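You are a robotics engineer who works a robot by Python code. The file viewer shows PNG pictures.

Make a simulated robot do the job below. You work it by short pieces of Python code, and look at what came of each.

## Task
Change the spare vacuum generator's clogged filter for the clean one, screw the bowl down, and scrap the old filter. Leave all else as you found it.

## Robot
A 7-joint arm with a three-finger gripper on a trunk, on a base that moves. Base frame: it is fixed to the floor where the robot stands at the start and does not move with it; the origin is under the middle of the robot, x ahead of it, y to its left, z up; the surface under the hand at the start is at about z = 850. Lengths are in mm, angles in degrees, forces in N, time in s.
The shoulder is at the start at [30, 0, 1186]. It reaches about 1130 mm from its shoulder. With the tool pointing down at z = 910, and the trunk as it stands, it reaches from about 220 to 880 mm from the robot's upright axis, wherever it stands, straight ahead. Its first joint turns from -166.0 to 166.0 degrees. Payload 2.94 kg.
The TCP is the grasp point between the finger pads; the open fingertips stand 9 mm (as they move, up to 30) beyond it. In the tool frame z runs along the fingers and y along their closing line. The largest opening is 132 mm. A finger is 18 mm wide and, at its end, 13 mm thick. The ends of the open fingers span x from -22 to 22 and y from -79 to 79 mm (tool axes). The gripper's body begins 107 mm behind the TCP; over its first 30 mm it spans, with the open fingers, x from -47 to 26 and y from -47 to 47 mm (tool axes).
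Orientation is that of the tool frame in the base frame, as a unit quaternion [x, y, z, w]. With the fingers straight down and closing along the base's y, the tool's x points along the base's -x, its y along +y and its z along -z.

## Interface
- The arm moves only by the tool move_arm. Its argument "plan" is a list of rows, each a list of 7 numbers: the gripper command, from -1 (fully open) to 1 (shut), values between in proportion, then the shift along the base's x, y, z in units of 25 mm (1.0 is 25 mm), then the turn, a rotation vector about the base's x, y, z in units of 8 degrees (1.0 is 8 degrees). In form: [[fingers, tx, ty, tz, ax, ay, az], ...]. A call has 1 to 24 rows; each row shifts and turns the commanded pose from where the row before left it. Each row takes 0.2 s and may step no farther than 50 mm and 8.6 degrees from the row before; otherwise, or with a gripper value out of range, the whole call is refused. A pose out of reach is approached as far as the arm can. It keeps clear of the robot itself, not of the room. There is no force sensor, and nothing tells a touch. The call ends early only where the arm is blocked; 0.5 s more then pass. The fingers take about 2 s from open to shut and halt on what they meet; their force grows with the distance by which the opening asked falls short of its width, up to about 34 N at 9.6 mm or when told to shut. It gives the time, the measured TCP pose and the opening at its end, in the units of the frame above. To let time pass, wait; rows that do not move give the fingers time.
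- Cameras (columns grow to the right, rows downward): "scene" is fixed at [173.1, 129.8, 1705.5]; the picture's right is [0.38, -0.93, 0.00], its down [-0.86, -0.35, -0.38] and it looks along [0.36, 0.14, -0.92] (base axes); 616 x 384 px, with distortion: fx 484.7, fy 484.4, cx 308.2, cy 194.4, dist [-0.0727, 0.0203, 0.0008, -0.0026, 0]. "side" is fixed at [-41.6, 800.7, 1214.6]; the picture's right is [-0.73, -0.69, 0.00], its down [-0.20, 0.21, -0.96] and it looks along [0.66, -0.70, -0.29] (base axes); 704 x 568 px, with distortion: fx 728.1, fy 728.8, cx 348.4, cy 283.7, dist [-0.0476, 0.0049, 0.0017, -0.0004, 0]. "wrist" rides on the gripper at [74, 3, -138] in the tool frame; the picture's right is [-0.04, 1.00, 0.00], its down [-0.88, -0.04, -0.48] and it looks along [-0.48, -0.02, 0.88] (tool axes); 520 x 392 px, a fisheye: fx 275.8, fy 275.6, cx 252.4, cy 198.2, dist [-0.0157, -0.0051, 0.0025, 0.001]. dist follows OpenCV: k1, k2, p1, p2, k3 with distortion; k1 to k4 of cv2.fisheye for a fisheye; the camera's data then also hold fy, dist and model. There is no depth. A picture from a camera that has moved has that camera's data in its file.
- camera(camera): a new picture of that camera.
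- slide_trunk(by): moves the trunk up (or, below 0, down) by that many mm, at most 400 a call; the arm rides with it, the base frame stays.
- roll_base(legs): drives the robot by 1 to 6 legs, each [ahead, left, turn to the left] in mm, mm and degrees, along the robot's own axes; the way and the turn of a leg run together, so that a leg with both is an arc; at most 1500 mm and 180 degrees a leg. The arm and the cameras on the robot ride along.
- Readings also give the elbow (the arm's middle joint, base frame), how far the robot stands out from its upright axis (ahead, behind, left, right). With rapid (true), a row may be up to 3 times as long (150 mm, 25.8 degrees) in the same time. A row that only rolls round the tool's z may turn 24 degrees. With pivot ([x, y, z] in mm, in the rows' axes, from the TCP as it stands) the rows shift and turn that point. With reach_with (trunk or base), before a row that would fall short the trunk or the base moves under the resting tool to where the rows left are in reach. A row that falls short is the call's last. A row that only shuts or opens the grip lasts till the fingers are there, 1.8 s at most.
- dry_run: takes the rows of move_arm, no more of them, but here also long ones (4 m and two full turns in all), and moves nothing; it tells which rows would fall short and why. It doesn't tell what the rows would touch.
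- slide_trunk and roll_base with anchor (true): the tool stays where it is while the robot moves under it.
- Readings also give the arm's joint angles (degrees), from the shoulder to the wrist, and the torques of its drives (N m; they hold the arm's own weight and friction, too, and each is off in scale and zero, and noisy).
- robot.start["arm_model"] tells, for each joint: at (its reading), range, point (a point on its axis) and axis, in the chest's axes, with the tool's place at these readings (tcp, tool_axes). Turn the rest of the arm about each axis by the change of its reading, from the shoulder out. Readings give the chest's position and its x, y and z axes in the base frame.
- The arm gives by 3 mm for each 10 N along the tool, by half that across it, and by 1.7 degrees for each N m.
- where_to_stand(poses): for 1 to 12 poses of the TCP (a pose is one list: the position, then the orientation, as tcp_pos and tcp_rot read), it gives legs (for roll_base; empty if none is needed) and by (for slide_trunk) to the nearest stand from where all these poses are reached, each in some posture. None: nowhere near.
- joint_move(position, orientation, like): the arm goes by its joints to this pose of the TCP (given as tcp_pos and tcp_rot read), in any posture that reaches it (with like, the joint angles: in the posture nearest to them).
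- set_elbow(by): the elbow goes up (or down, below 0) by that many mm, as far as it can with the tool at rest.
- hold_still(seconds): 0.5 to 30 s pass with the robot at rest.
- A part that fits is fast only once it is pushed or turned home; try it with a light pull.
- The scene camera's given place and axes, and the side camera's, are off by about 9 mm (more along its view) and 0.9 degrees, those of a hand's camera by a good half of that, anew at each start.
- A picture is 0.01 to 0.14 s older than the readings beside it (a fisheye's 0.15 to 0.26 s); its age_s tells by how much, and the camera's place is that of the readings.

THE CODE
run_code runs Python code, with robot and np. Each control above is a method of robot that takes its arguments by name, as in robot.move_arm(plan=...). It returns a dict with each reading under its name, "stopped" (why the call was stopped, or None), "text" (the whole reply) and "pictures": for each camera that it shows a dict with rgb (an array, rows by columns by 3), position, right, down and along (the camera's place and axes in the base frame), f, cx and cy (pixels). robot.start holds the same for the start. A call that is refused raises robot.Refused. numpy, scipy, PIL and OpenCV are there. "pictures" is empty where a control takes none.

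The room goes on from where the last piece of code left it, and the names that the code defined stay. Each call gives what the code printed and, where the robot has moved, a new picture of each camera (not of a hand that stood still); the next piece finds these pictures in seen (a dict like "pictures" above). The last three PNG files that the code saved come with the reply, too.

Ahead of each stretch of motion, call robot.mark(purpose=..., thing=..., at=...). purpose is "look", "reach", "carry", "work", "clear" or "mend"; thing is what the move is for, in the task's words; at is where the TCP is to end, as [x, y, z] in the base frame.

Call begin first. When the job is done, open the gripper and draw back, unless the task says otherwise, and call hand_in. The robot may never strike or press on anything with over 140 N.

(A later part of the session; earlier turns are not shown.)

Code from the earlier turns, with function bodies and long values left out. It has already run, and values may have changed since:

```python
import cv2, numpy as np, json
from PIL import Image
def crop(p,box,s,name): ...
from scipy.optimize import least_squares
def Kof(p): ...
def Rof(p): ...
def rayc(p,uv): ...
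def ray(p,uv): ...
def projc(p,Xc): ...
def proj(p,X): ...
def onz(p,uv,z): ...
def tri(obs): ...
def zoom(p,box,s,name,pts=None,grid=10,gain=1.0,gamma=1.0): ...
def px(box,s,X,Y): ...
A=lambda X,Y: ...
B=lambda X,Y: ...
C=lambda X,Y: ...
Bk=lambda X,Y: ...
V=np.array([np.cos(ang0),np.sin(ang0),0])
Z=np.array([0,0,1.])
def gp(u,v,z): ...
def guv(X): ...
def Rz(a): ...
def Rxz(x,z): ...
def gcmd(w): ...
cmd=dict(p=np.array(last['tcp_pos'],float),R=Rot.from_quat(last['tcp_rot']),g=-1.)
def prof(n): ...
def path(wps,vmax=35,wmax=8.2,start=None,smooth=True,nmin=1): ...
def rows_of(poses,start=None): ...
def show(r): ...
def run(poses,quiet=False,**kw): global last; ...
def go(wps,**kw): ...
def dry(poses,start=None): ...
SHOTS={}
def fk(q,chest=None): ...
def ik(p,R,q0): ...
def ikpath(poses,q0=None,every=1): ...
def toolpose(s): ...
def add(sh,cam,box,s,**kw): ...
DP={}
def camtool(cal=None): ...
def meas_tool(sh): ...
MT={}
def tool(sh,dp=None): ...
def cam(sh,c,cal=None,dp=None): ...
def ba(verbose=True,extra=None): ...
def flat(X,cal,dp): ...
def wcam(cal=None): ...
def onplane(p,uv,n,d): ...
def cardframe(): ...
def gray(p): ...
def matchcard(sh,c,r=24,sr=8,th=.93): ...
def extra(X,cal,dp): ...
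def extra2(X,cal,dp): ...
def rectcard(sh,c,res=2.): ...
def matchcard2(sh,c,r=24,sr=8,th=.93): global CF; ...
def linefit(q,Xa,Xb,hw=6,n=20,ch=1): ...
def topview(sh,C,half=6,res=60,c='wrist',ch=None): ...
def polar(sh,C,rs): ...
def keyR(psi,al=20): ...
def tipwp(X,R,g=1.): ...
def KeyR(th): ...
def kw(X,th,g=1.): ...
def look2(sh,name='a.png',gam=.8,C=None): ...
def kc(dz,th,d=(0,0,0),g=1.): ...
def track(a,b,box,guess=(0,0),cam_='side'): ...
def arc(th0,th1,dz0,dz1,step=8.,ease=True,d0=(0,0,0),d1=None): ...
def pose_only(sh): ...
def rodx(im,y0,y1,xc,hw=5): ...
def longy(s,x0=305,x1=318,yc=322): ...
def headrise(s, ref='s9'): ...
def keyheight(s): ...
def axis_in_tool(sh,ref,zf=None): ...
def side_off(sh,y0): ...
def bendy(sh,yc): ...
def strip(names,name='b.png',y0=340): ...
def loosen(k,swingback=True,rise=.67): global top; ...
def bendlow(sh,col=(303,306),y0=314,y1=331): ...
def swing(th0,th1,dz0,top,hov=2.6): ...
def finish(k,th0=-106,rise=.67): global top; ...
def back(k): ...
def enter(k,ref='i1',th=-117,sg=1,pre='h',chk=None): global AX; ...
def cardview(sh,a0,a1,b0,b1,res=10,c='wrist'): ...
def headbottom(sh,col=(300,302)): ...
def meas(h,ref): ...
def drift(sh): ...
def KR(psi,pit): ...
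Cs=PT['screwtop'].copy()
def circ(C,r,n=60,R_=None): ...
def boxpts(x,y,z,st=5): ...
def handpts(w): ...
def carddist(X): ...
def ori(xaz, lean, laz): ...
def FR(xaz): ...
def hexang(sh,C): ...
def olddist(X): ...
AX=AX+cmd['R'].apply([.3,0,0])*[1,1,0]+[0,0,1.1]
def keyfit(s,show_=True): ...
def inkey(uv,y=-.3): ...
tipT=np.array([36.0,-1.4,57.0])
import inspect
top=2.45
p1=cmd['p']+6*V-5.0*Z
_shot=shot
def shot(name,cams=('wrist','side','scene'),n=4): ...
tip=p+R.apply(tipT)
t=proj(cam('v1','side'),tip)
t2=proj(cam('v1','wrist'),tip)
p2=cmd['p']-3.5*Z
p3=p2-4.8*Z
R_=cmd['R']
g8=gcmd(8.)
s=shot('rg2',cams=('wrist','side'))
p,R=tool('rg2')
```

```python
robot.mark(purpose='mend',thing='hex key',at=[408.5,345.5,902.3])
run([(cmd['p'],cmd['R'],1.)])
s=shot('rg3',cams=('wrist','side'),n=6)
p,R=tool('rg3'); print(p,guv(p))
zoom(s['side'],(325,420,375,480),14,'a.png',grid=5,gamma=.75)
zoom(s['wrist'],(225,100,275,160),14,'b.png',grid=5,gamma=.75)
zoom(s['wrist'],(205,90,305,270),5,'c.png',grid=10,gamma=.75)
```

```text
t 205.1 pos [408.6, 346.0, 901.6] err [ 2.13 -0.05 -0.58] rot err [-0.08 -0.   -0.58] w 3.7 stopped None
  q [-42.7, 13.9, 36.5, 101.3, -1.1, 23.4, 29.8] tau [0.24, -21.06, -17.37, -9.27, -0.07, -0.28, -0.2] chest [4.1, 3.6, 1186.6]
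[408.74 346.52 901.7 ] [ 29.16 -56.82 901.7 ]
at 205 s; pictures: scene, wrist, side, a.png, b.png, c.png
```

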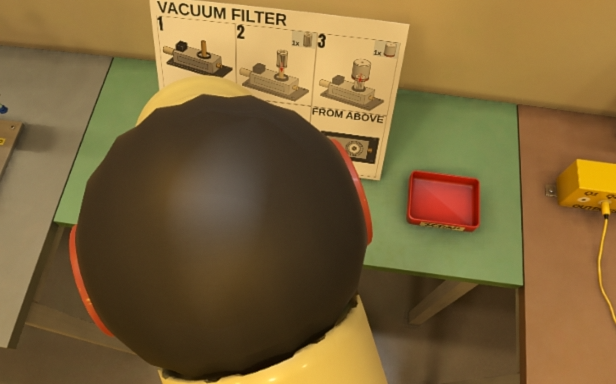

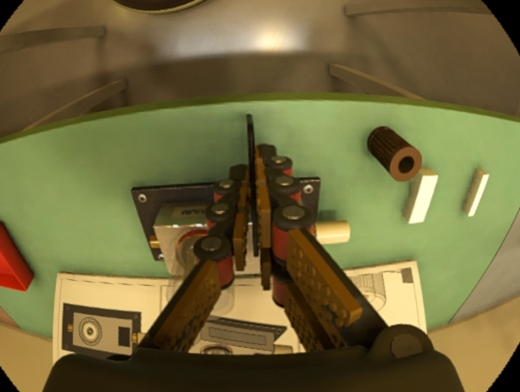

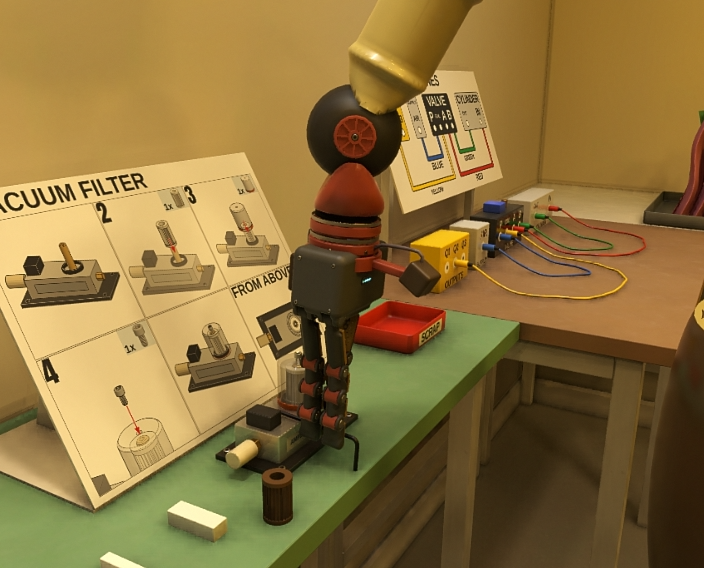

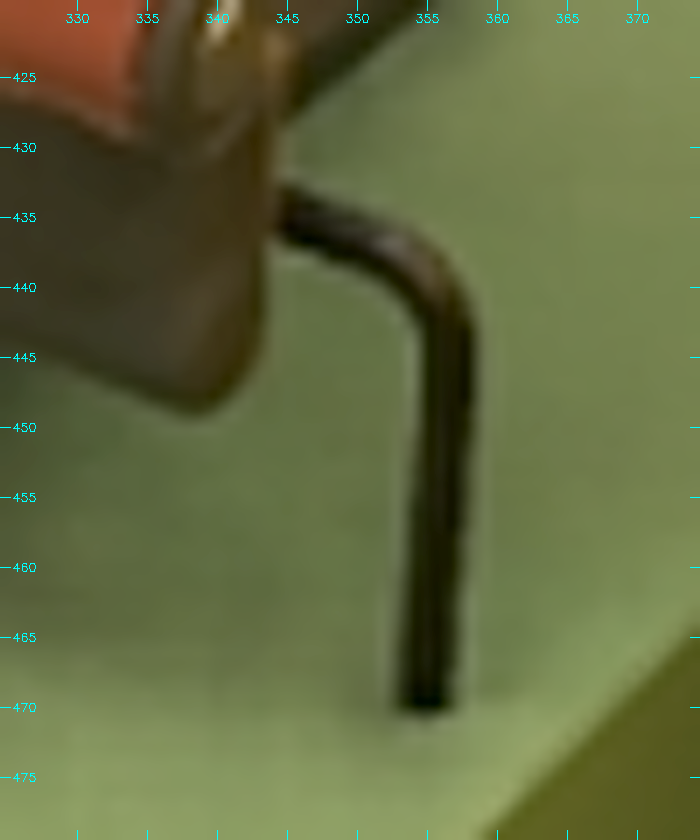

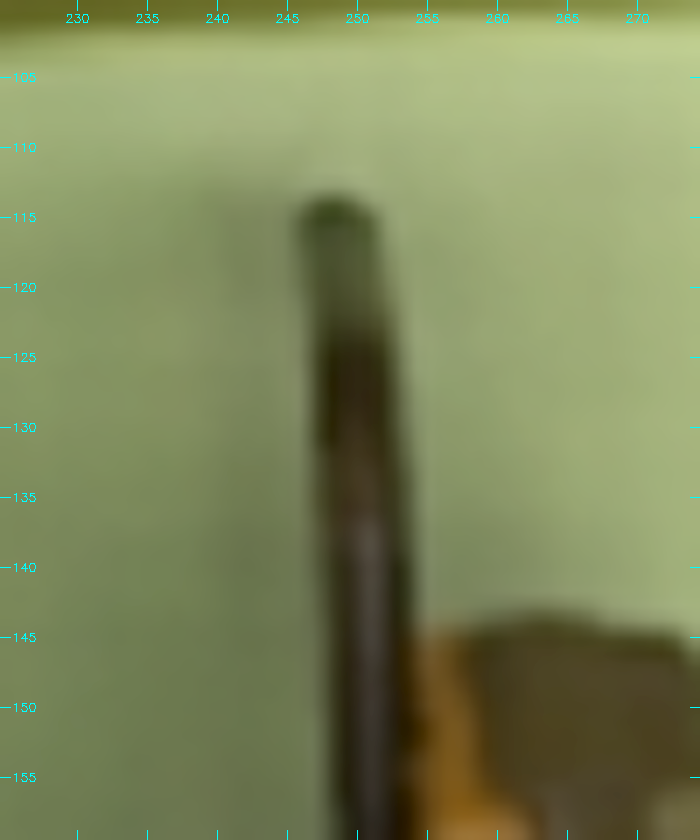

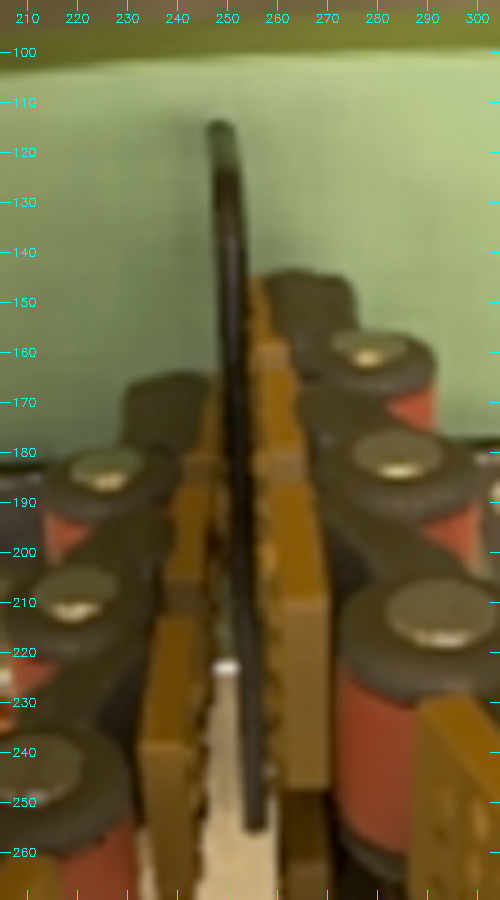

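```python
def cenx(sh,c,rows,x0,x1):
    g=gray(SHOTS[sh][c]); o=[]
    for y in rows:
        r=g[y,x0:x1]; bg=np.linspace(r[:2].mean(),r[-2:].mean(),len(r)); w=np.clip(1-r/bg,0,None); w=np.where(w>.12,w,0)
        o.append((w*np.arange(x0,x1)).sum()/w.sum())
    return np.array(o)
for sh,rows in (('v0',range(443,464)),('v1',range(445,466)),('rg2',range(447,468)),('rg3',range(447,468))):
    x0=354 if sh=='v0' else 349
    xs=cenx(sh,'side',rows,x0,x0+15); k=np.polyfit(list(rows),xs,1); print(sh,k[0].round(4),np.polyval(k,rows[-1]).round(2))
```

```text
v0 -0.0607 361.44
v1 -0.0541 356.53
rg2 -0.0689 355.5
rg3 -0.0858 354.93
at 205 s; pictures: none, as the robot has not moved
```

```python
def keyfit(sh,tipS,tipW,rowsS,xS0,rowsW):
    cs,cw=cam(sh,'side'),cam(sh,'wrist'); p,R=tool(sh)
    xs=cenx(sh,'side',rowsS,xS0,xS0+15); xw=cenx(sh,'wrist',rowsW,241,257)
    def f(x):
        T=x[:3]; d=np.array([x[3],x[4],1.]); d/=np.linalg.norm(d)
        L=np.array([p+R.apply(T-d*t) for t in np.linspace(-3,34,40)])
        a=proj(cs,L); b=proj(cw,L)
        ia=np.argsort(a[:,1]); ib=np.argsort(b[:,1])
        return np.r_[np.interp(list(rowsS),a[ia,1],a[ia,0])-xs,np.interp(list(rowsW),b[ib,1],b[ib,0])-xw,3*(proj(cs,p+R.apply(T))[1]-tipS),3*(proj(cw,p+R.apply(T))[1]-tipW)]
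    r=least_squares(f,[36,-1,50,0,0]); 
    return r.x.round(3),np.sqrt(np.mean(r.fun**2)).round(2),xw.round(1)
np.set_printoptions(precision=3,suppress=True)
print(keyfit('v1',467.5,112.3,range(445,466),349,range(112,126)))
print(keyfit('rg3',469.7,116.3,range(447,468),349,range(116,130)))
np.set_printoptions(precision=2,suppress=True)
```

```text
(array([36.048, -2.568, 58.298,  0.021, -0.064]), np.float64(0.08), array([247.4, 247.5, 247.7, 247.8, 248.2, 248.4, 248.6, 248.9, 249.2, 249.4, 249.6, 249.6, 249.7, 249.8]))
(array([34.974, -1.731, 49.679, -0.028, -0.045]), np.float64(0.17), array([248.5, 248.6, 248.8, 248.9, 249. , 249.3, 249.5, 249.6, 249.7, 249.7, 249.8, 249.9, 250. , 250. ]))
at 205 s; pictures: none, as the robot has not moved
```

```python
print('old AX',AX, 'drift',drift('rg3')[0], 'u1',drift('u1')[0])
tipT=np.array([35.,-1.6,48.7]); dT=np.array([-.027,-.04,1.]); dT/=np.linalg.norm(dT); XTRA=np.zeros(3)
AX=np.array([473.45,324.3,937.64])-np.array([2.0,0,.3])
t0=cmd['p']+cmd['R'].apply(tipT); print(guv(t0))
TH=186.
def tp(X,th): return tipwp(X,KeyR(th))
a0=guv(t0); a1=guv(AX)
wps=[(cmd['p']+30*Z,cmd['R'],1.),
     tp(gp(a0[0],a0[1]+4,905),35),tp(gp(a0[0]-6,a0[1]+18,938),75),tp(gp(a0[0]-18,a0[1]+44,953),120),tp(gp(a1[0]+5,a1[1]-14,953),165),kc(top+9,TH),kc(top+4,TH)]
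P=path(wps,vmax=[22,35,35,35,35,20,6],wmax=14)
print(len(P))
for p_,R_,g_ in P: print(guv(p_+R_.apply(tipT)).round(0),guv(p_).round(0),end=' | ')
print(); print(ikpath(P)[[0,len(P)//2,-1]].round(0))
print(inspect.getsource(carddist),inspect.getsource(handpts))
```

```text
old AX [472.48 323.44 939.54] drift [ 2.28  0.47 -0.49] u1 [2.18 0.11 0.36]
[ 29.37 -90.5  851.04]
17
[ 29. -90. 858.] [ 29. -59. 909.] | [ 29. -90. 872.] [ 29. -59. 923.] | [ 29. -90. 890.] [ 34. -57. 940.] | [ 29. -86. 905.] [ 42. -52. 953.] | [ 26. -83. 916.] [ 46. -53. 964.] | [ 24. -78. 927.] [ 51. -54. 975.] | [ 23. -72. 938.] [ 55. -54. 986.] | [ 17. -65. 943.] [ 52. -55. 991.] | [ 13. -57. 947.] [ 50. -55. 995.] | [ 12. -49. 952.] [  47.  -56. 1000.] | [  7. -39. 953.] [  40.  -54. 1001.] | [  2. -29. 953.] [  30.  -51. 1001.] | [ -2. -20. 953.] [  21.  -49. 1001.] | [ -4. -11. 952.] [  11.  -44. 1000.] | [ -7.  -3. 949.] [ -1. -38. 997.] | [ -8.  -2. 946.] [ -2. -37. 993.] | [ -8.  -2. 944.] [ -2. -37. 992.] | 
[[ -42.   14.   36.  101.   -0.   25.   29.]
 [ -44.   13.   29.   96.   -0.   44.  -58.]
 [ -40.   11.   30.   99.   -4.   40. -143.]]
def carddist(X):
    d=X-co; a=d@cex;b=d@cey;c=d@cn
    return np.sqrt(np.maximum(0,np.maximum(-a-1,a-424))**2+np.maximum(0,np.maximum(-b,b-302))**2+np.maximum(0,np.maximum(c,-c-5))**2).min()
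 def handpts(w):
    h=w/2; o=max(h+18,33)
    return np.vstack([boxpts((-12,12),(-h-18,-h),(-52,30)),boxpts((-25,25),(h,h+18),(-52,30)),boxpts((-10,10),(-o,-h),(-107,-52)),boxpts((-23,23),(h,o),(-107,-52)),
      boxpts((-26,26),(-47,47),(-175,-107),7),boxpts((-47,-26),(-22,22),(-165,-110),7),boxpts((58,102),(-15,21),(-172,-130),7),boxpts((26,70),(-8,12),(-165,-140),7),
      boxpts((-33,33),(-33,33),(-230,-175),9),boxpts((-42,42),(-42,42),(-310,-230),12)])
at 205 s; pictures: none, as the robot has not moved
```

```python
wps[-1]=kc(top+5,TH)
P=path(wps,vmax=[18,30,30,30,30,15,4],wmax=12)
H=handpts(4); print(len(P),min(carddist(p_+R_.apply(H)) for p_,R_,g_ in P))
robot.mark(purpose='carry',thing='hex key',at=(P[-1][0]+[2,0,.3]).round(1).tolist())
run(P,rapid=True)
s=shot('w1',cams=('wrist','side'),n=6)
p,R=tool('w1'); tip=p+R.apply(tipT); print('tip-Cs',tip-Cs,'drift',drift('w1')[0],drift('w1')[1].as_rotvec(degrees=True),R.apply(dT))
look2('w1',C=Cs+top*Z)
print(proj(cam('w1','wrist'),tip),proj(cam('w1','wrist'),Cs+top*Z),proj(cam('w1','side'),tip),proj(cam('w1','side'),Cs+top*Z))
```

```text
20 103.50269290117672
t 209.5 pos [436.3, 320.7, 991.4] err [ 0.99 -0.15 -1.15] rot err [-0.07 -0.07 -0.58] w 3.7 stopped None
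  q [-39.7, 9.7, 30.4, 99.7, -4.5, 39.9, -142.4] tau [-0.81, -20.55, -16.77, -12.2, 0.02, 0.0, -0.05] chest [4.0, 3.2, 1186.6]
tip-Cs [ 0.16 -1.03  6.57] drift [ 2.07 -0.62 -0.62] [-0.06 -0.07 -0.54] [ 0. -0. -1.]
[248.6  116.42] [246.96 115.53] [298.06 348.79] [297.47 352.83]
at 210 s; pictures: scene, wrist, side, a.png
```

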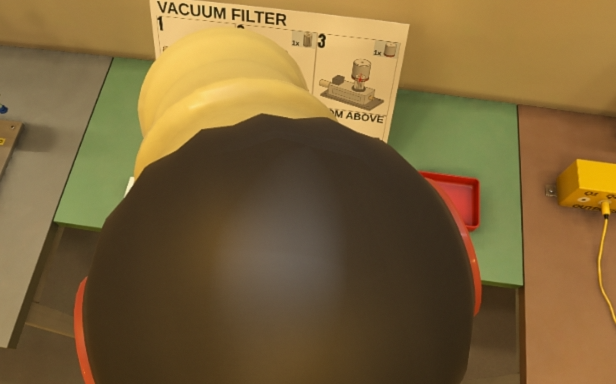

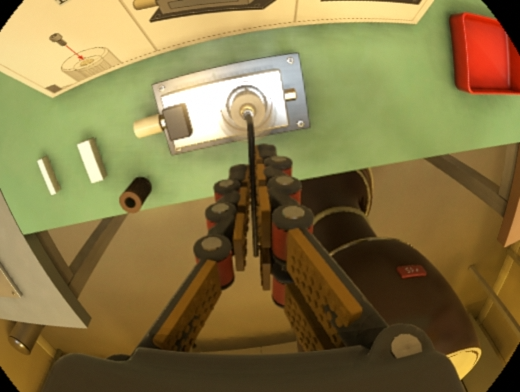

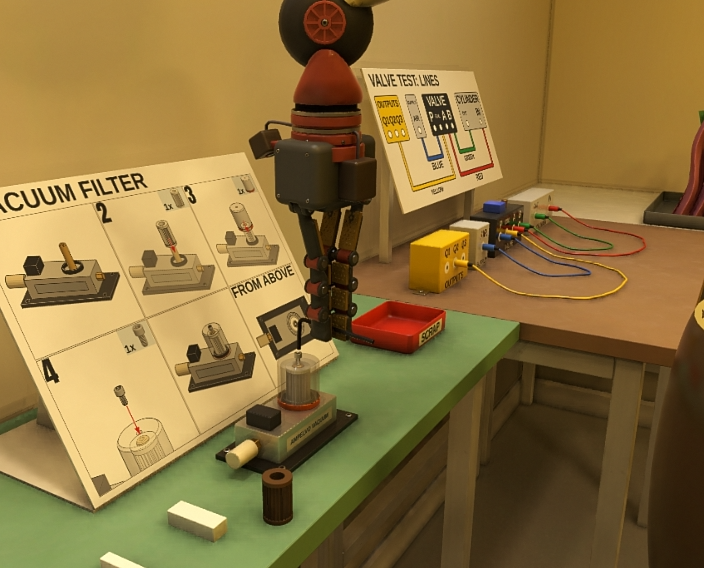

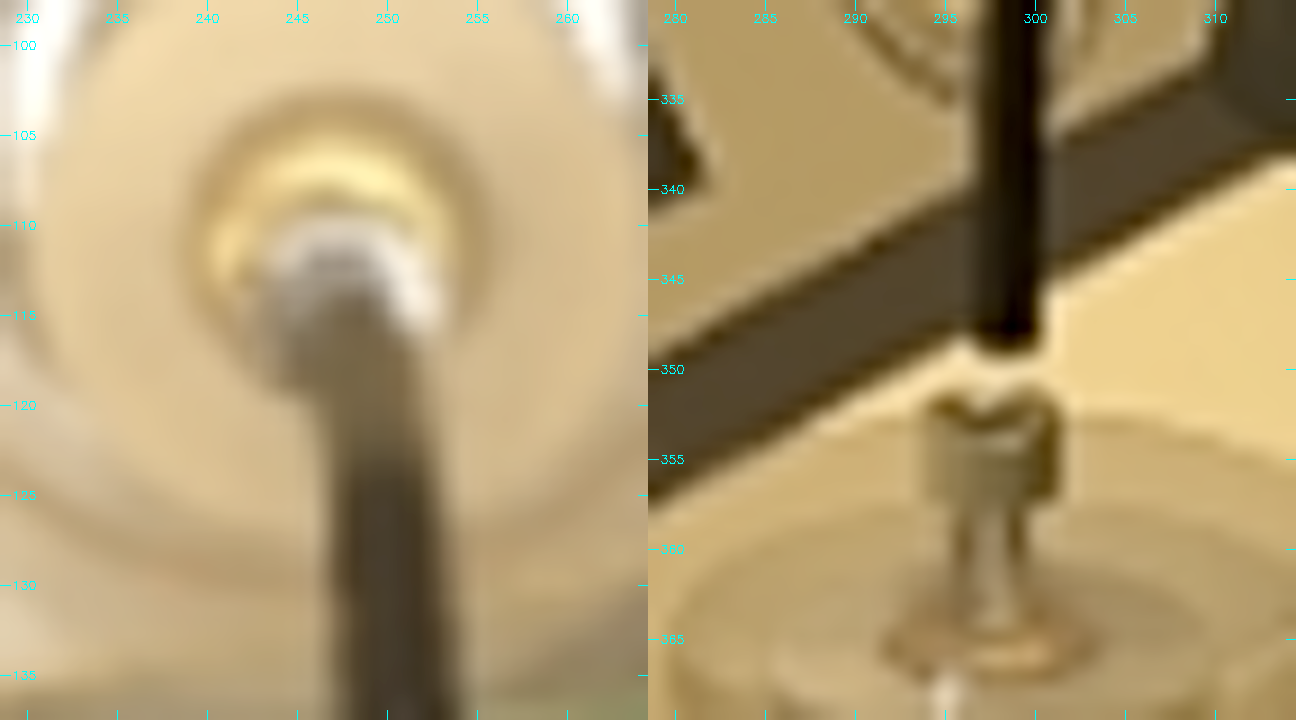

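```python
AX=AX+np.array([.15,.9,.6])
robot.mark(purpose='reach',thing='bowl screw',at=(kc(top+1.2,TH)[0]+[2,-.6,-.6]).round(1).tolist())
run([kc(top+2.6,TH),kc(top+1.2,TH)])
s=shot('w2',cams=('wrist','side'),n=6)
p,R=tool('w2'); tip=p+R.apply(tipT); print('tip-Cs',tip-Cs,'drift',drift('w2')[0])
look2('w2',C=Cs+top*Z)
print(side_off('w1',334),side_off('w2',334),track('w1','w2',(300,312,325,335),(0,3)))
```

```text
t 210.4 pos [437.2, 320.8, 989.3] err [ 1.74 -0.95 -0.05] rot err [-0.07 -0.07 -0.58] w 3.7 stopped None
  q [-39.7, 10.1, 30.5, 99.6, -4.5, 39.6, -142.3] tau [0.64, -20.63, -17.56, -11.79, -0.08, 0.08, -0.14] chest [4.1, 3.3, 1186.6]
tip-Cs [ 0.54 -0.19  3.87] drift [ 2.25 -0.69 -0.16]
1.1362873687147743 0.6976742501528582 (array([-0.69,  3.28]), np.float64(21.1))
at 210 s; pictures: scene, wrist, side, a.png
```

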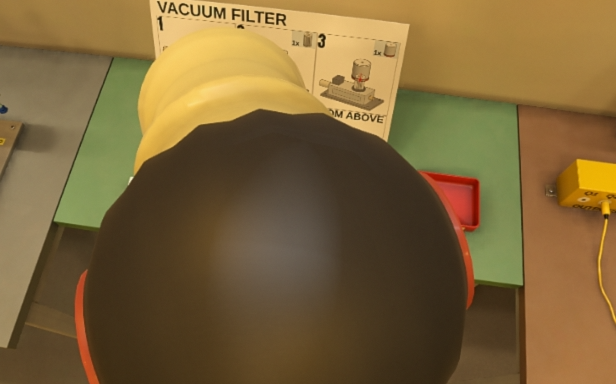

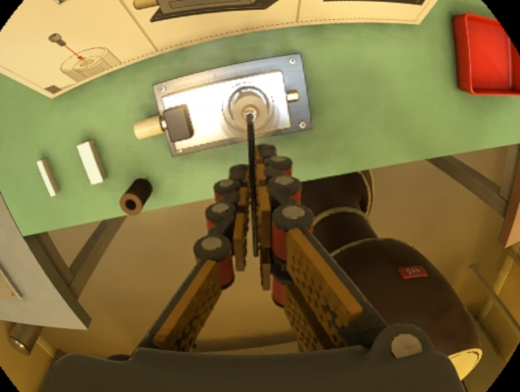

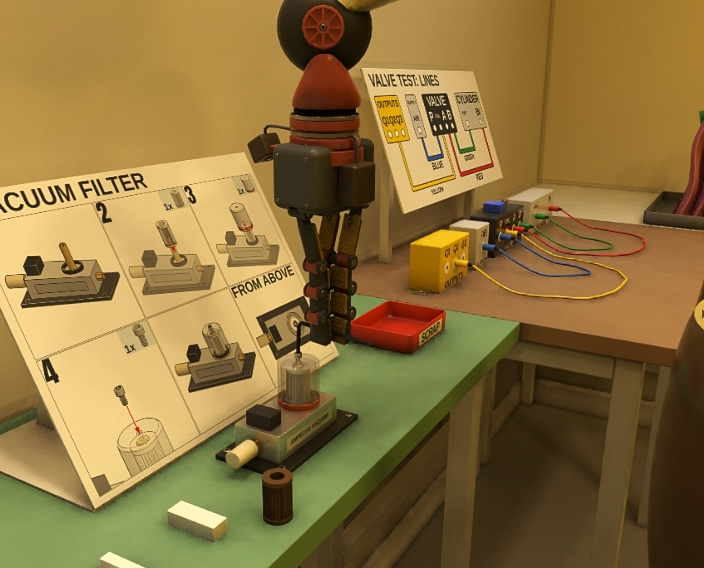

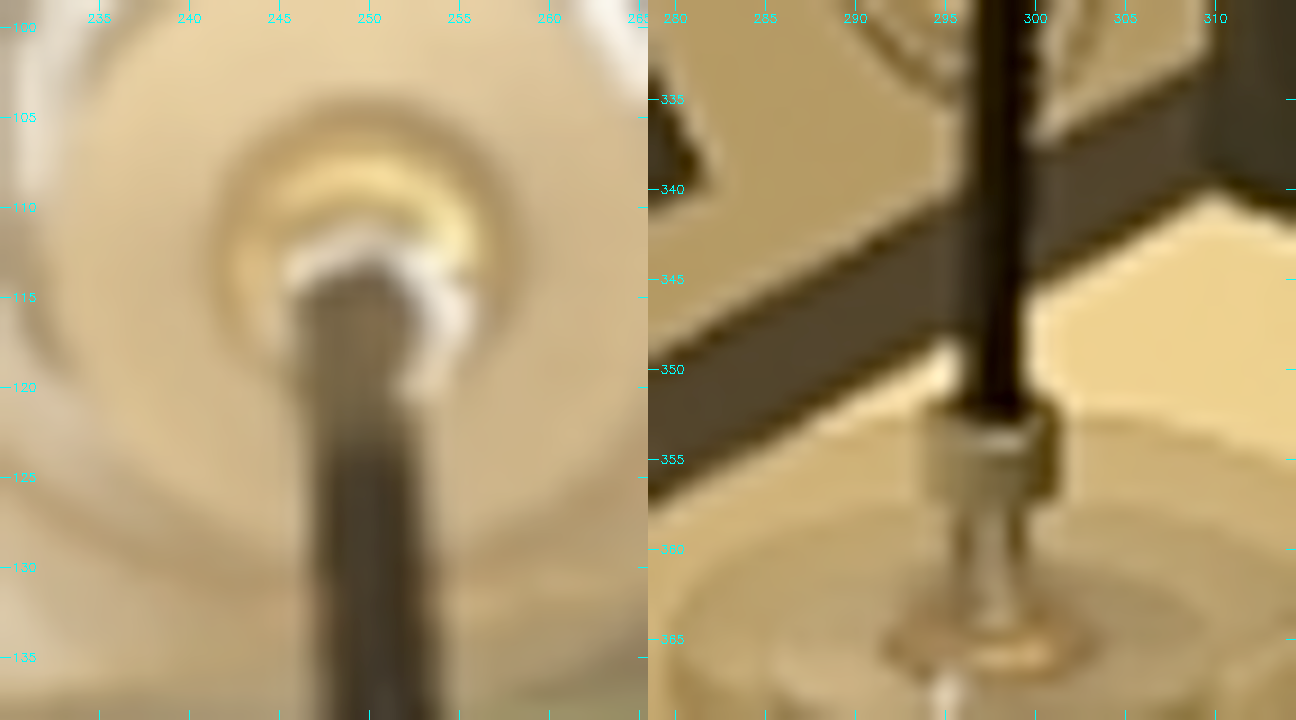

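```python
print(track('w1','w2',(236,100,259,109),(2.5,1.5),'wrist'))
print(track('w1','w2',(225,84,270,102),(2.5,1.5),'wrist'))
print(track('w1','w2',(296,332,301,338),(-.7,3)))
for sh in ('w1','w2'):
    g=gray(SHOTS[sh]['side']); print(sh,[rodx(g,y,y+1,298,5).round(2).tolist() for y in (330,333,336,342,344,346,348)])
a=zoom(SHOTS['u1']['wrist'],(230,96,268,134),14,None,grid=5,gamma=1.3);b=zoom(SHOTS['w1']['wrist'],(230,96,268,134),14,None,grid=5,gamma=1.3);c=zoom(SHOTS['w2']['wrist'],(230,96,268,134),14,None,grid=5,gamma=1.3)
Image.fromarray(np.hstack([a,b,c])).save('a.png')
```

```text
(array([2.65, 1.49]), np.float64(5.7))
(array([2.18, 1.13]), np.float64(15.6))
(array([-0.7 ,  2.53]), np.float64(11.9))
w1 [[299.22, 3.7], [298.97, 3.58], [298.55, 3.78], [298.68, 3.6], [298.85, 4.03], [298.62, 3.79], [298.67, 3.47]]
w2 [[298.56, 3.87], [298.49, 3.75], [298.1, 3.77], [298.09, 3.44], [298.09, 3.55], [297.94, 3.79], [297.73, 3.47]]
at 210 s; pictures: a.png
```

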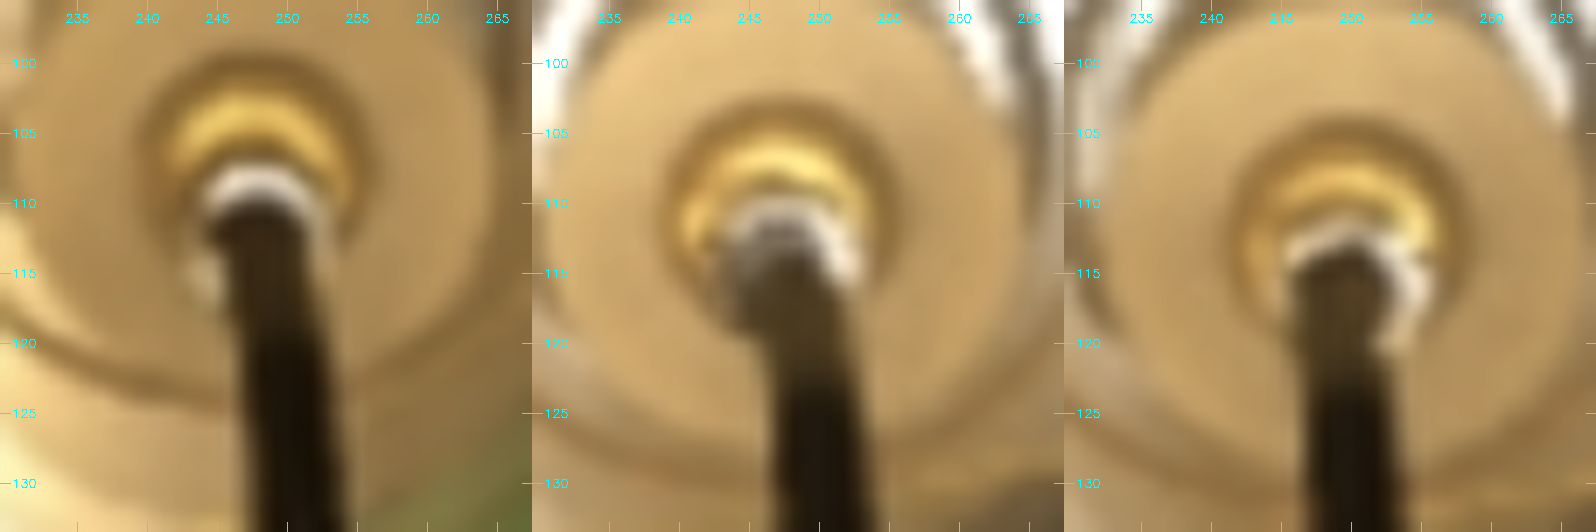

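```python
print(SHOTS['w2']['r']['taken'],SHOTS['w2']['wrist'].get('age_s'),SHOTS['w2']['side'].get('age_s'))
s=shot('w3',cams=('wrist','side'),n=6)
print(s['r']['taken'],s['wrist'].get('age_s'),s['side'].get('age_s'))
print(track('w2','w3',(239,102,261,110),(0,0),'wrist'))
for box in [(275,145,315,200),(310,255,352,300),(312,300,330,336),(300,0,345,45)]:
    print(box,track('w1','w2',box,(-.7,3)),track('w2','w3',box,(0,0)))
for box in [(150,70,200,150),(450,20,505,90),(30,140,110,200),(330,215,400,290),(160,5,400,40)]:
    print(box,track('w1','w2',box,(1,1),'wrist'))
look2('w3',C=Cs+top*Z)
```

```text
0.209 0.026
 0.209 0.026
(array([-0., -0.]), np.float64(0.5))
(275, 145, 315, 200) (array([-1.12,  4.17]), np.float64(3.2)) (array([-0., -0.]), np.float64(0.4))
(310, 255, 352, 300) (array([-0.98,  3.78]), np.float64(5.7)) (array([-0.,  0.]), np.float64(0.4))
(312, 300, 330, 336) (array([-0.75,  3.66]), np.float64(3.0)) (array([ 0., -0.]), np.float64(0.5))
(300, 0, 345, 45) (array([-1.53,  4.51]), np.float64(4.8)) (array([0., 0.]), np.float64(0.4))
(150, 70, 200, 150) (array([1.  , 1.01]), np.float64(9.1))
(450, 20, 505, 90) (array([2.28, 0.79]), np.float64(5.1))
(30, 140, 110, 200) (array([0.06, 1.94]), np.float64(5.2))
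(330, 215, 400, 290) (array([0.83, 0.79]), np.float64(3.8))
(160, 5, 400, 40) (array([1.38, 0.03]), np.float64(5.4))
at 210 s; pictures: a.png
```

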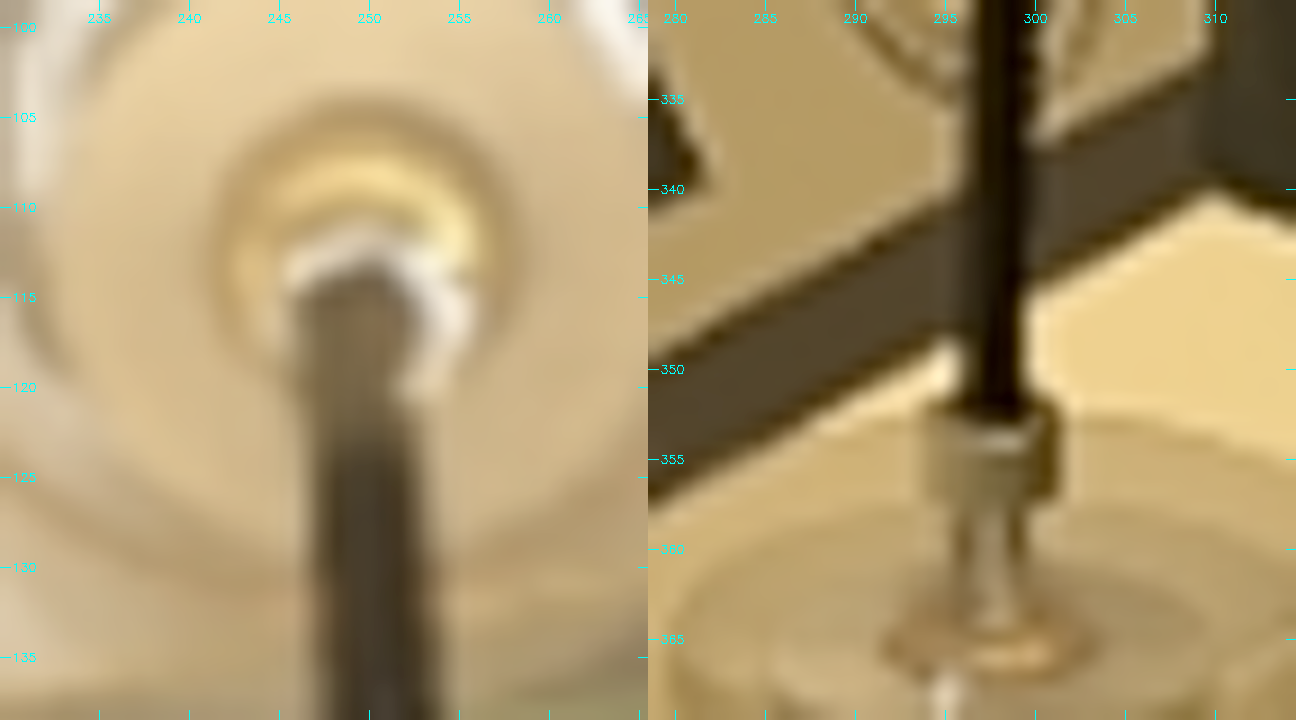

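```python
r=robot.hold_still(seconds=0.5); last=r; print(r['tcp_pos'],r['tcp_rot'])
s=shot('w4',cams=('wrist','side'),n=6)
print(track('w2','w4',(239,102,261,110),(0,0),'wrist'),track('w2','w4',(312,300,330,336),(0,0)))
look2('w4',C=Cs+top*Z)
```

```text
[437.3, 320.8, 989.2] [0.999, 0.047, 0.015, 0.02]
(array([-0.41, -0.92]), np.float64(6.0)) (array([-0.02, -0.01]), np.float64(1.7))
at 211 s; pictures: scene, wrist, side, a.png
```

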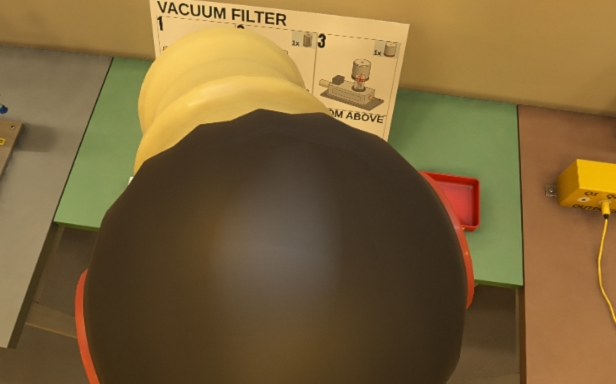

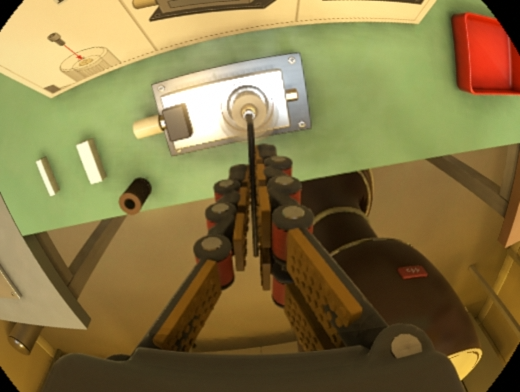

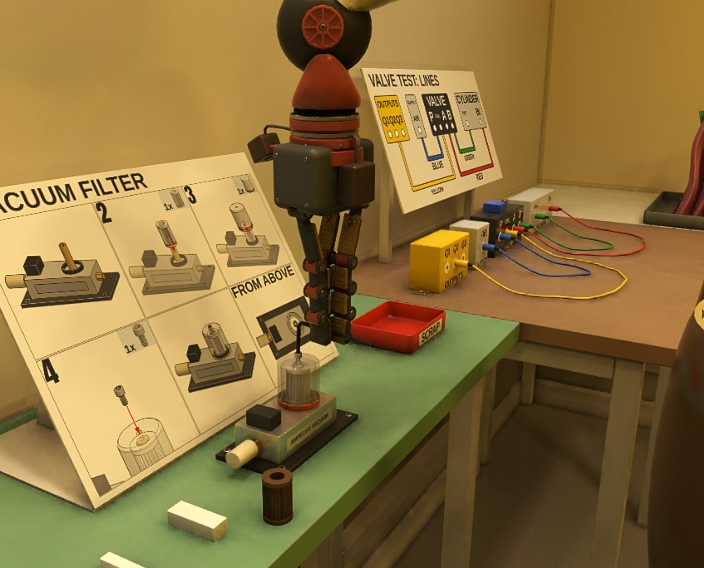

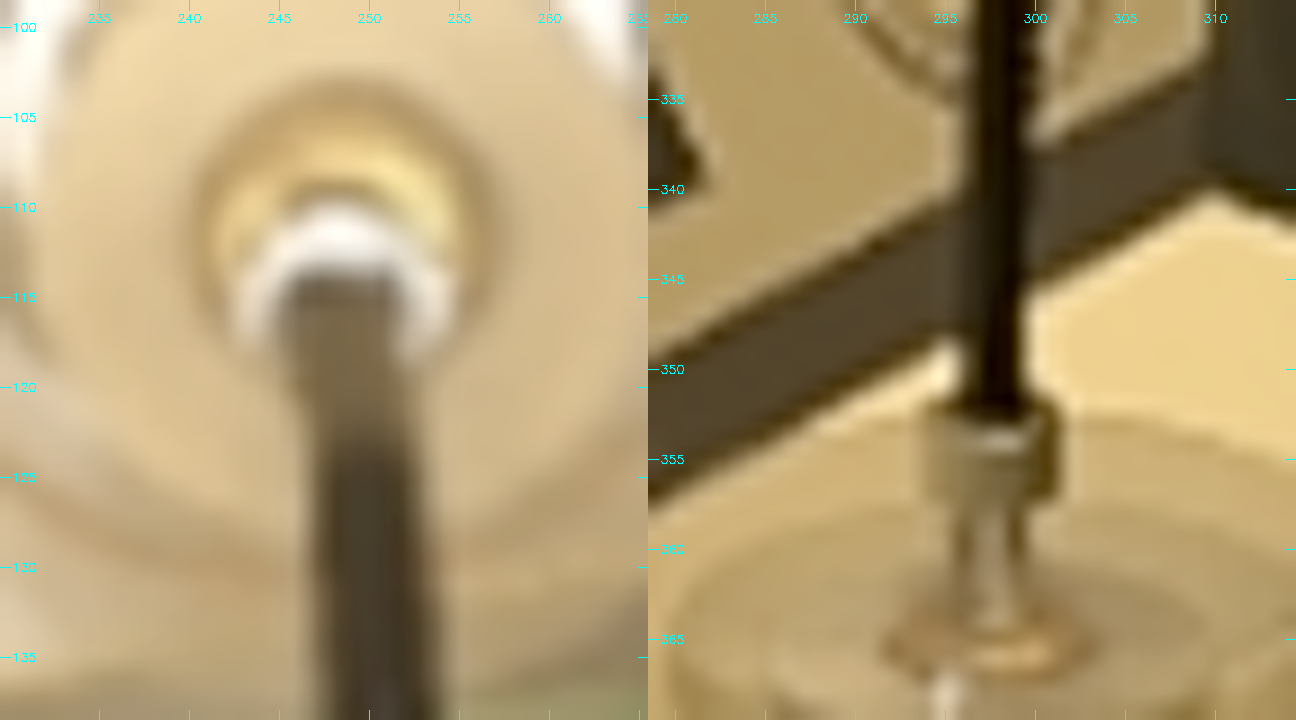

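```python
AX=AX+np.array([.25,0,.7])
robot.mark(purpose='work',thing='bowl screw',at=(kc(top-2.6,TH)[0]+[2,-.6,-.6]).round(1).tolist())
run([kc(top-.5,TH),kc(top-1.6,TH),kc(top-2.6,TH),kc(top-2.6,TH)])
s=shot('w5',cams=('wrist','side'),n=6)
print('fingers',track('w4','w5',(312,300,330,336),(0,3)),'bend',track('w4','w5',(296,318,308,334),(0,3)),headbottom('w5'),headbottom('w4'))
look2('w5',C=Cs+top*Z)
a=zoom(SHOTS['w4']['side'],(285,305,365,365),8,None,grid=10,gamma=.7);b=zoom(SHOTS['w5']['side'],(285,305,365,365),8,None,grid=10,gamma=.7)
Image.fromarray(np.hstack([a,b])).save('b.png')
```

```text
t 211.7 pos [437.5, 320.8, 987.5] err [ 1.79 -0.95  1.25] rot err [-0.07 -0.18 -0.58] w 3.7 stopped None
  q [-39.8, 10.2, 30.7, 99.6, -4.7, 39.2, -141.9] tau [-1.35, -19.66, -17.62, -10.69, -0.01, 0.41, -0.07] chest [4.4, 3.2, 1186.6]
fingers (array([-0.18,  2.43]), np.float64(3.4)) bend (array([-0.08,  1.97]), np.float64(27.9)) [202, 201, 206, 172, 77, 72, 65, 58, 59, 72, 140, 146, 140] [202, 201, 203, 169, 78, 72, 65, 58, 59, 73, 141, 151, 139]
at 212 s; pictures: scene, wrist, side, a.png, b.png
```

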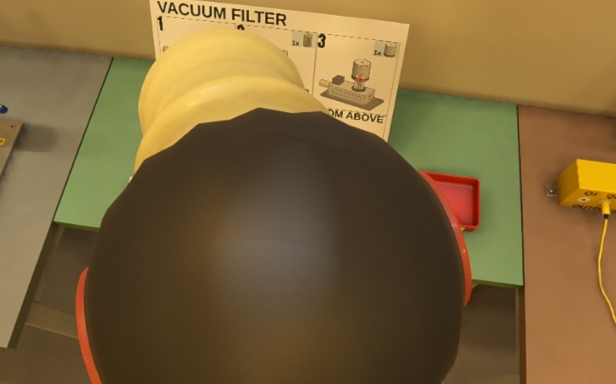

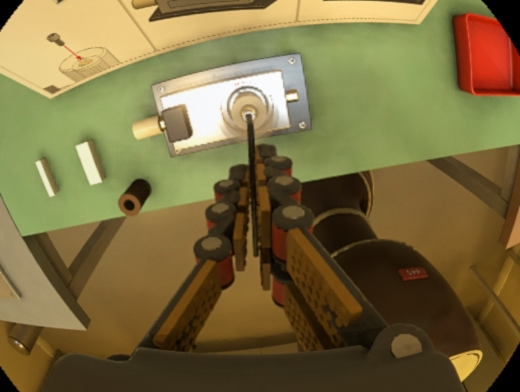

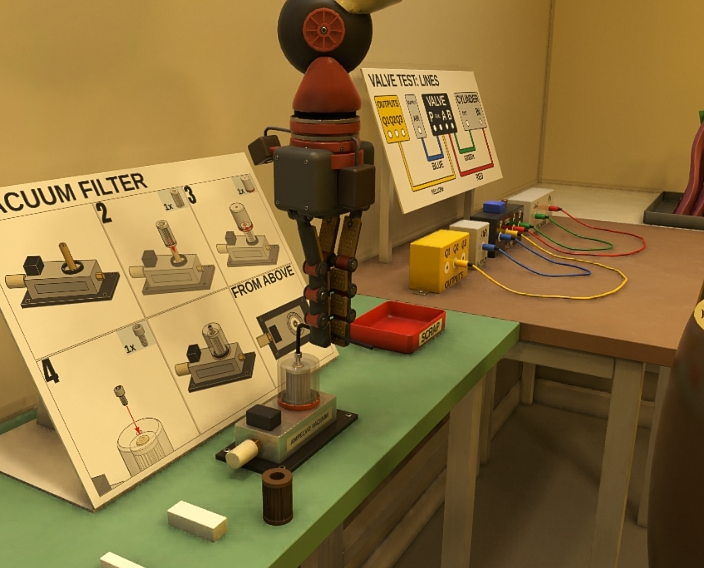

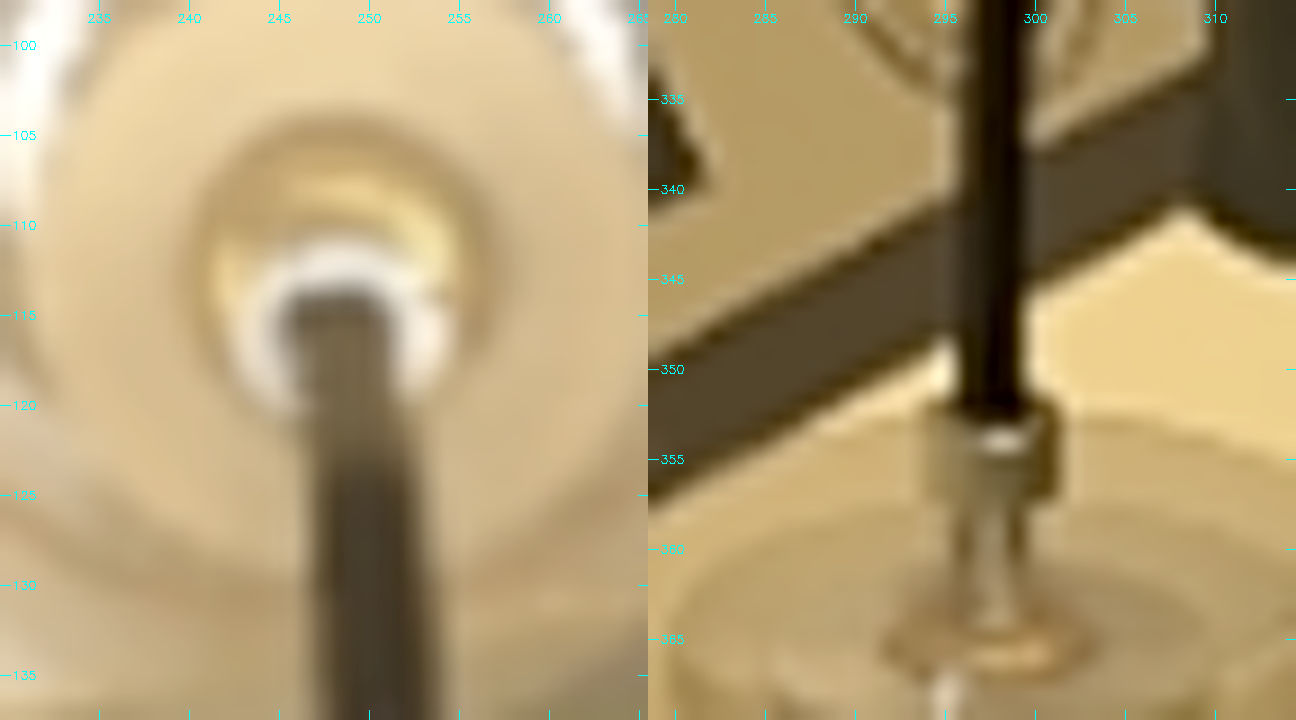

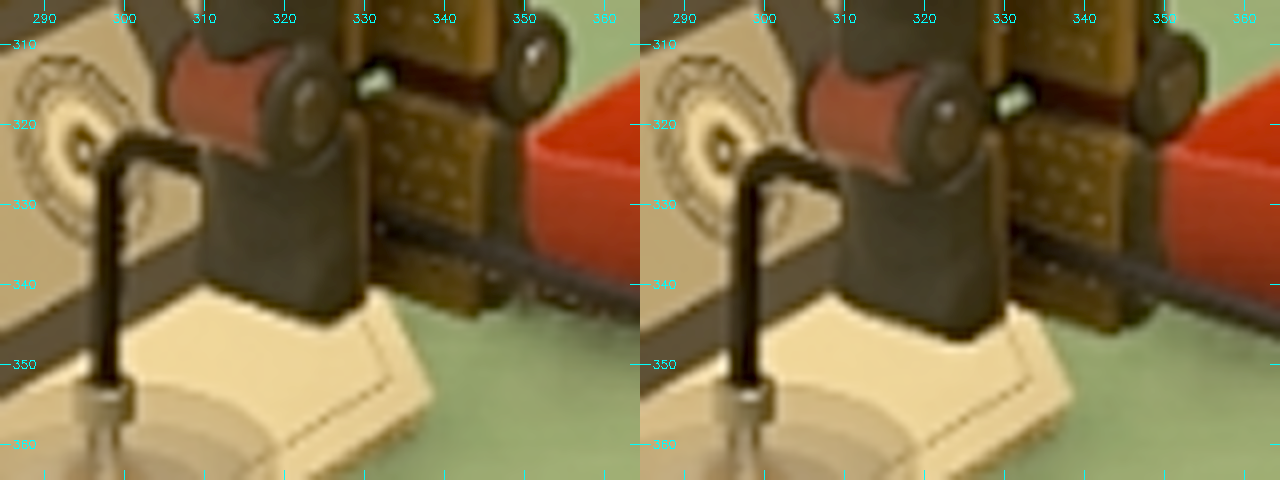

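```python
def edgey(sh,cols,y0,y1):
    g=gray(SHOTS[sh]['side']); o=[]
    for x in cols:
        c=g[y0:y1,x]; k=c.argmin(); lo=c[k]; hi=c[:max(k-2,1)].max(); th=(lo+hi)/2; j=k
        while c[j]<th: j-=1
        o.append(y0+j+(c[j]-th)/(c[j]-c[j+1]))
    return np.array(o)
for sh in ('w1','w4','w5'):
    print(sh,edgey(sh,[301,302,303],312,330),edgey(sh,[358,360,362],330,348))
print(track('w4','w5',(275,145,315,200),(0,3)),track('w4','w5',(248,130,275,160),(0,3)),track('w4','w5',(340,165,375,200),(0,3)))
print(track('w4','w5',(247,118,258,135),(0,0),'wrist'),track('w4','w5',(250,245,259,260),(0,0),'wrist'))
```

```text
w1 [317.54 317.36 317.35] [334.88 335.49 336.26]
w4 [320.5  320.43 320.92] [338.07 339.12 338.74]
w5 [322.67 322.59 323.01] [338.64 338.58 338.45]
(array([0.14, 2.74]), np.float64(3.5)) (array([0.45, 2.21]), np.float64(5.1)) (array([0.1, 3. ]), np.float64(1.7))
(array([0.  , 0.59]), np.float64(5.3)) (array([-0.,  0.]), np.float64(1.0))
at 212 s; pictures: none, as the robot has not moved
```

```python
def theta_of(sh):
    d=SHOTS[sh]['cmd']['R'].apply([-1,0,0]); return round(float(np.degrees(np.arctan2(d[1],d[0]))),1)
print([(k,theta_of(k)) for k in SHOTS if 'side' in SHOTS[k] and 'cmd' in SHOTS[k] and k[0] in 'eu'])
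ims=[zoom(SHOTS[k]['side'],(288,312,316,366),14,None,grid=5,gamma=.7) for k in ('e3','e4','u1','w5')]
Image.fromarray(np.hstack(ims)).save('b.png')
for sh in ('e1','e2','e3','e4','u1','w5'):
    try: print(sh,edgey(sh,[301,302,303],312,332),headbottom(sh))
    except Exception as e: print(sh,e)
```

```text
[('e2', -164.0), ('e3', -164.0), ('e4', -164.0), ('e5', -164.0), ('u0', 158.5), ('u1', 158.0)]
e1 'e1'
e2 [323.51 324.23 324.12] [209, 208, 208, 211, 178, 107, 100, 76, 57, 56, 60, 125, 138]
e3 [322.94 323.38 323.45] [209, 208, 209, 211, 147, 103, 77, 62, 63, 61, 98, 142, 139]
e4 [322.73 322.89 323.24] [209, 208, 211, 174, 98, 78, 63, 59, 58, 80, 140, 139, 138]
u1 [315.76 315.09 314.87] [199, 200, 198, 142, 97, 90, 58, 60, 61, 121, 144, 142, 135]
w5 [322.67 322.59 323.01] [202, 201, 206, 172, 77, 72, 65, 58, 59, 72, 140, 146, 140]
at 212 s; pictures: b.png
```

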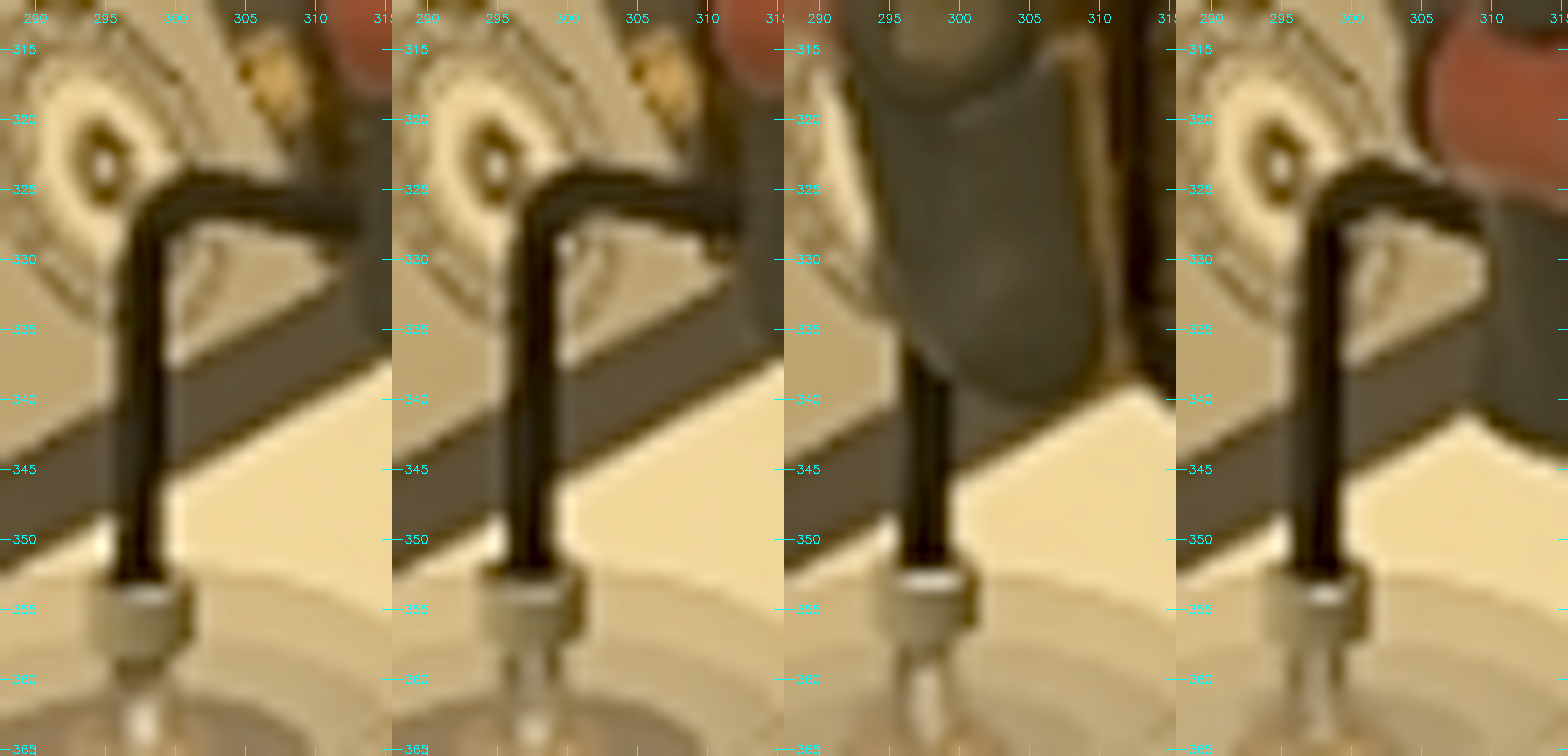

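```python
P=arc(TH,-124,top-2.45,top-2.45-.67,step=8.3); print(len(P))
robot.mark(purpose='work',thing='bowl screw',at=(P[-1][0]+[2,-.6,-.6]).round(1).tolist())
run(P[:23]); s=shot('w6',cams=('wrist','side'),n=4)
print(headbottom('w6'))
run(P[23:]+[P[-1]]); s=shot('w7',cams=('wrist','side'),n=6)
for k in ('s8','e2','e3','e4','w5','w7'): print(k,headbottom(k))
print(drift('w6')[0],drift('w7')[0])
look2('w6','b.png',C=Cs+top*Z); look2('w7',C=Cs+top*Z)
print(track('w5','w7',(250,245,259,260),(0,0),'wrist'))
```

```text
40
t 216.7 pos [509.9, 326.8, 985.7] err [ 1.94 -2.18 -0.32] rot err [ 0.09 -0.05 -0.53] w 3.7 stopped None
  q [-33.2, 17.7, 28.4, 89.8, 3.8, 44.0, 24.3] tau [-0.08, -22.6, -18.82, -11.56, 0.02, 0.55, -0.08] chest [4.3, 3.6, 1186.1]
[187, 187, 189, 187, 122, 88, 99, 61, 60, 60, 112, 137, 130]
t 220.5 pos [452.7, 295.2, 986.4] err [ 1.44 -0.1   0.67] rot err [-0.19  0.45 -0.54] w 3.7 stopped None
  q [-35.6, 8.6, 31.7, 100.8, -2.5, 36.8, 162.1] tau [-0.01, -20.58, -19.08, -12.3, -0.12, -0.67, 0.11] chest [3.4, 4.4, 1187.5]
s8 [205, 203, 203, 206, 176, 165, 125, 95, 80, 60, 61, 65, 108]
e2 [209, 208, 208, 211, 178, 107, 100, 76, 57, 56, 60, 125, 138]
e3 [209, 208, 209, 211, 147, 103, 77, 62, 63, 61, 98, 142, 139]
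e4 [209, 208, 211, 174, 98, 78, 63, 59, 58, 80, 140, 139, 138]
w5 [202, 201, 206, 172, 77, 72, 65, 58, 59, 72, 140, 146, 140]
w7 [202, 202, 202, 205, 160, 73, 76, 66, 65, 65, 93, 148, 142]
[ 2.41 -0.71  0.41] [ 1.96 -0.1   0.56]
(array([0., 0.]), np.float64(3.0))
at 221 s; pictures: scene, wrist, side, b.png, a.png
```

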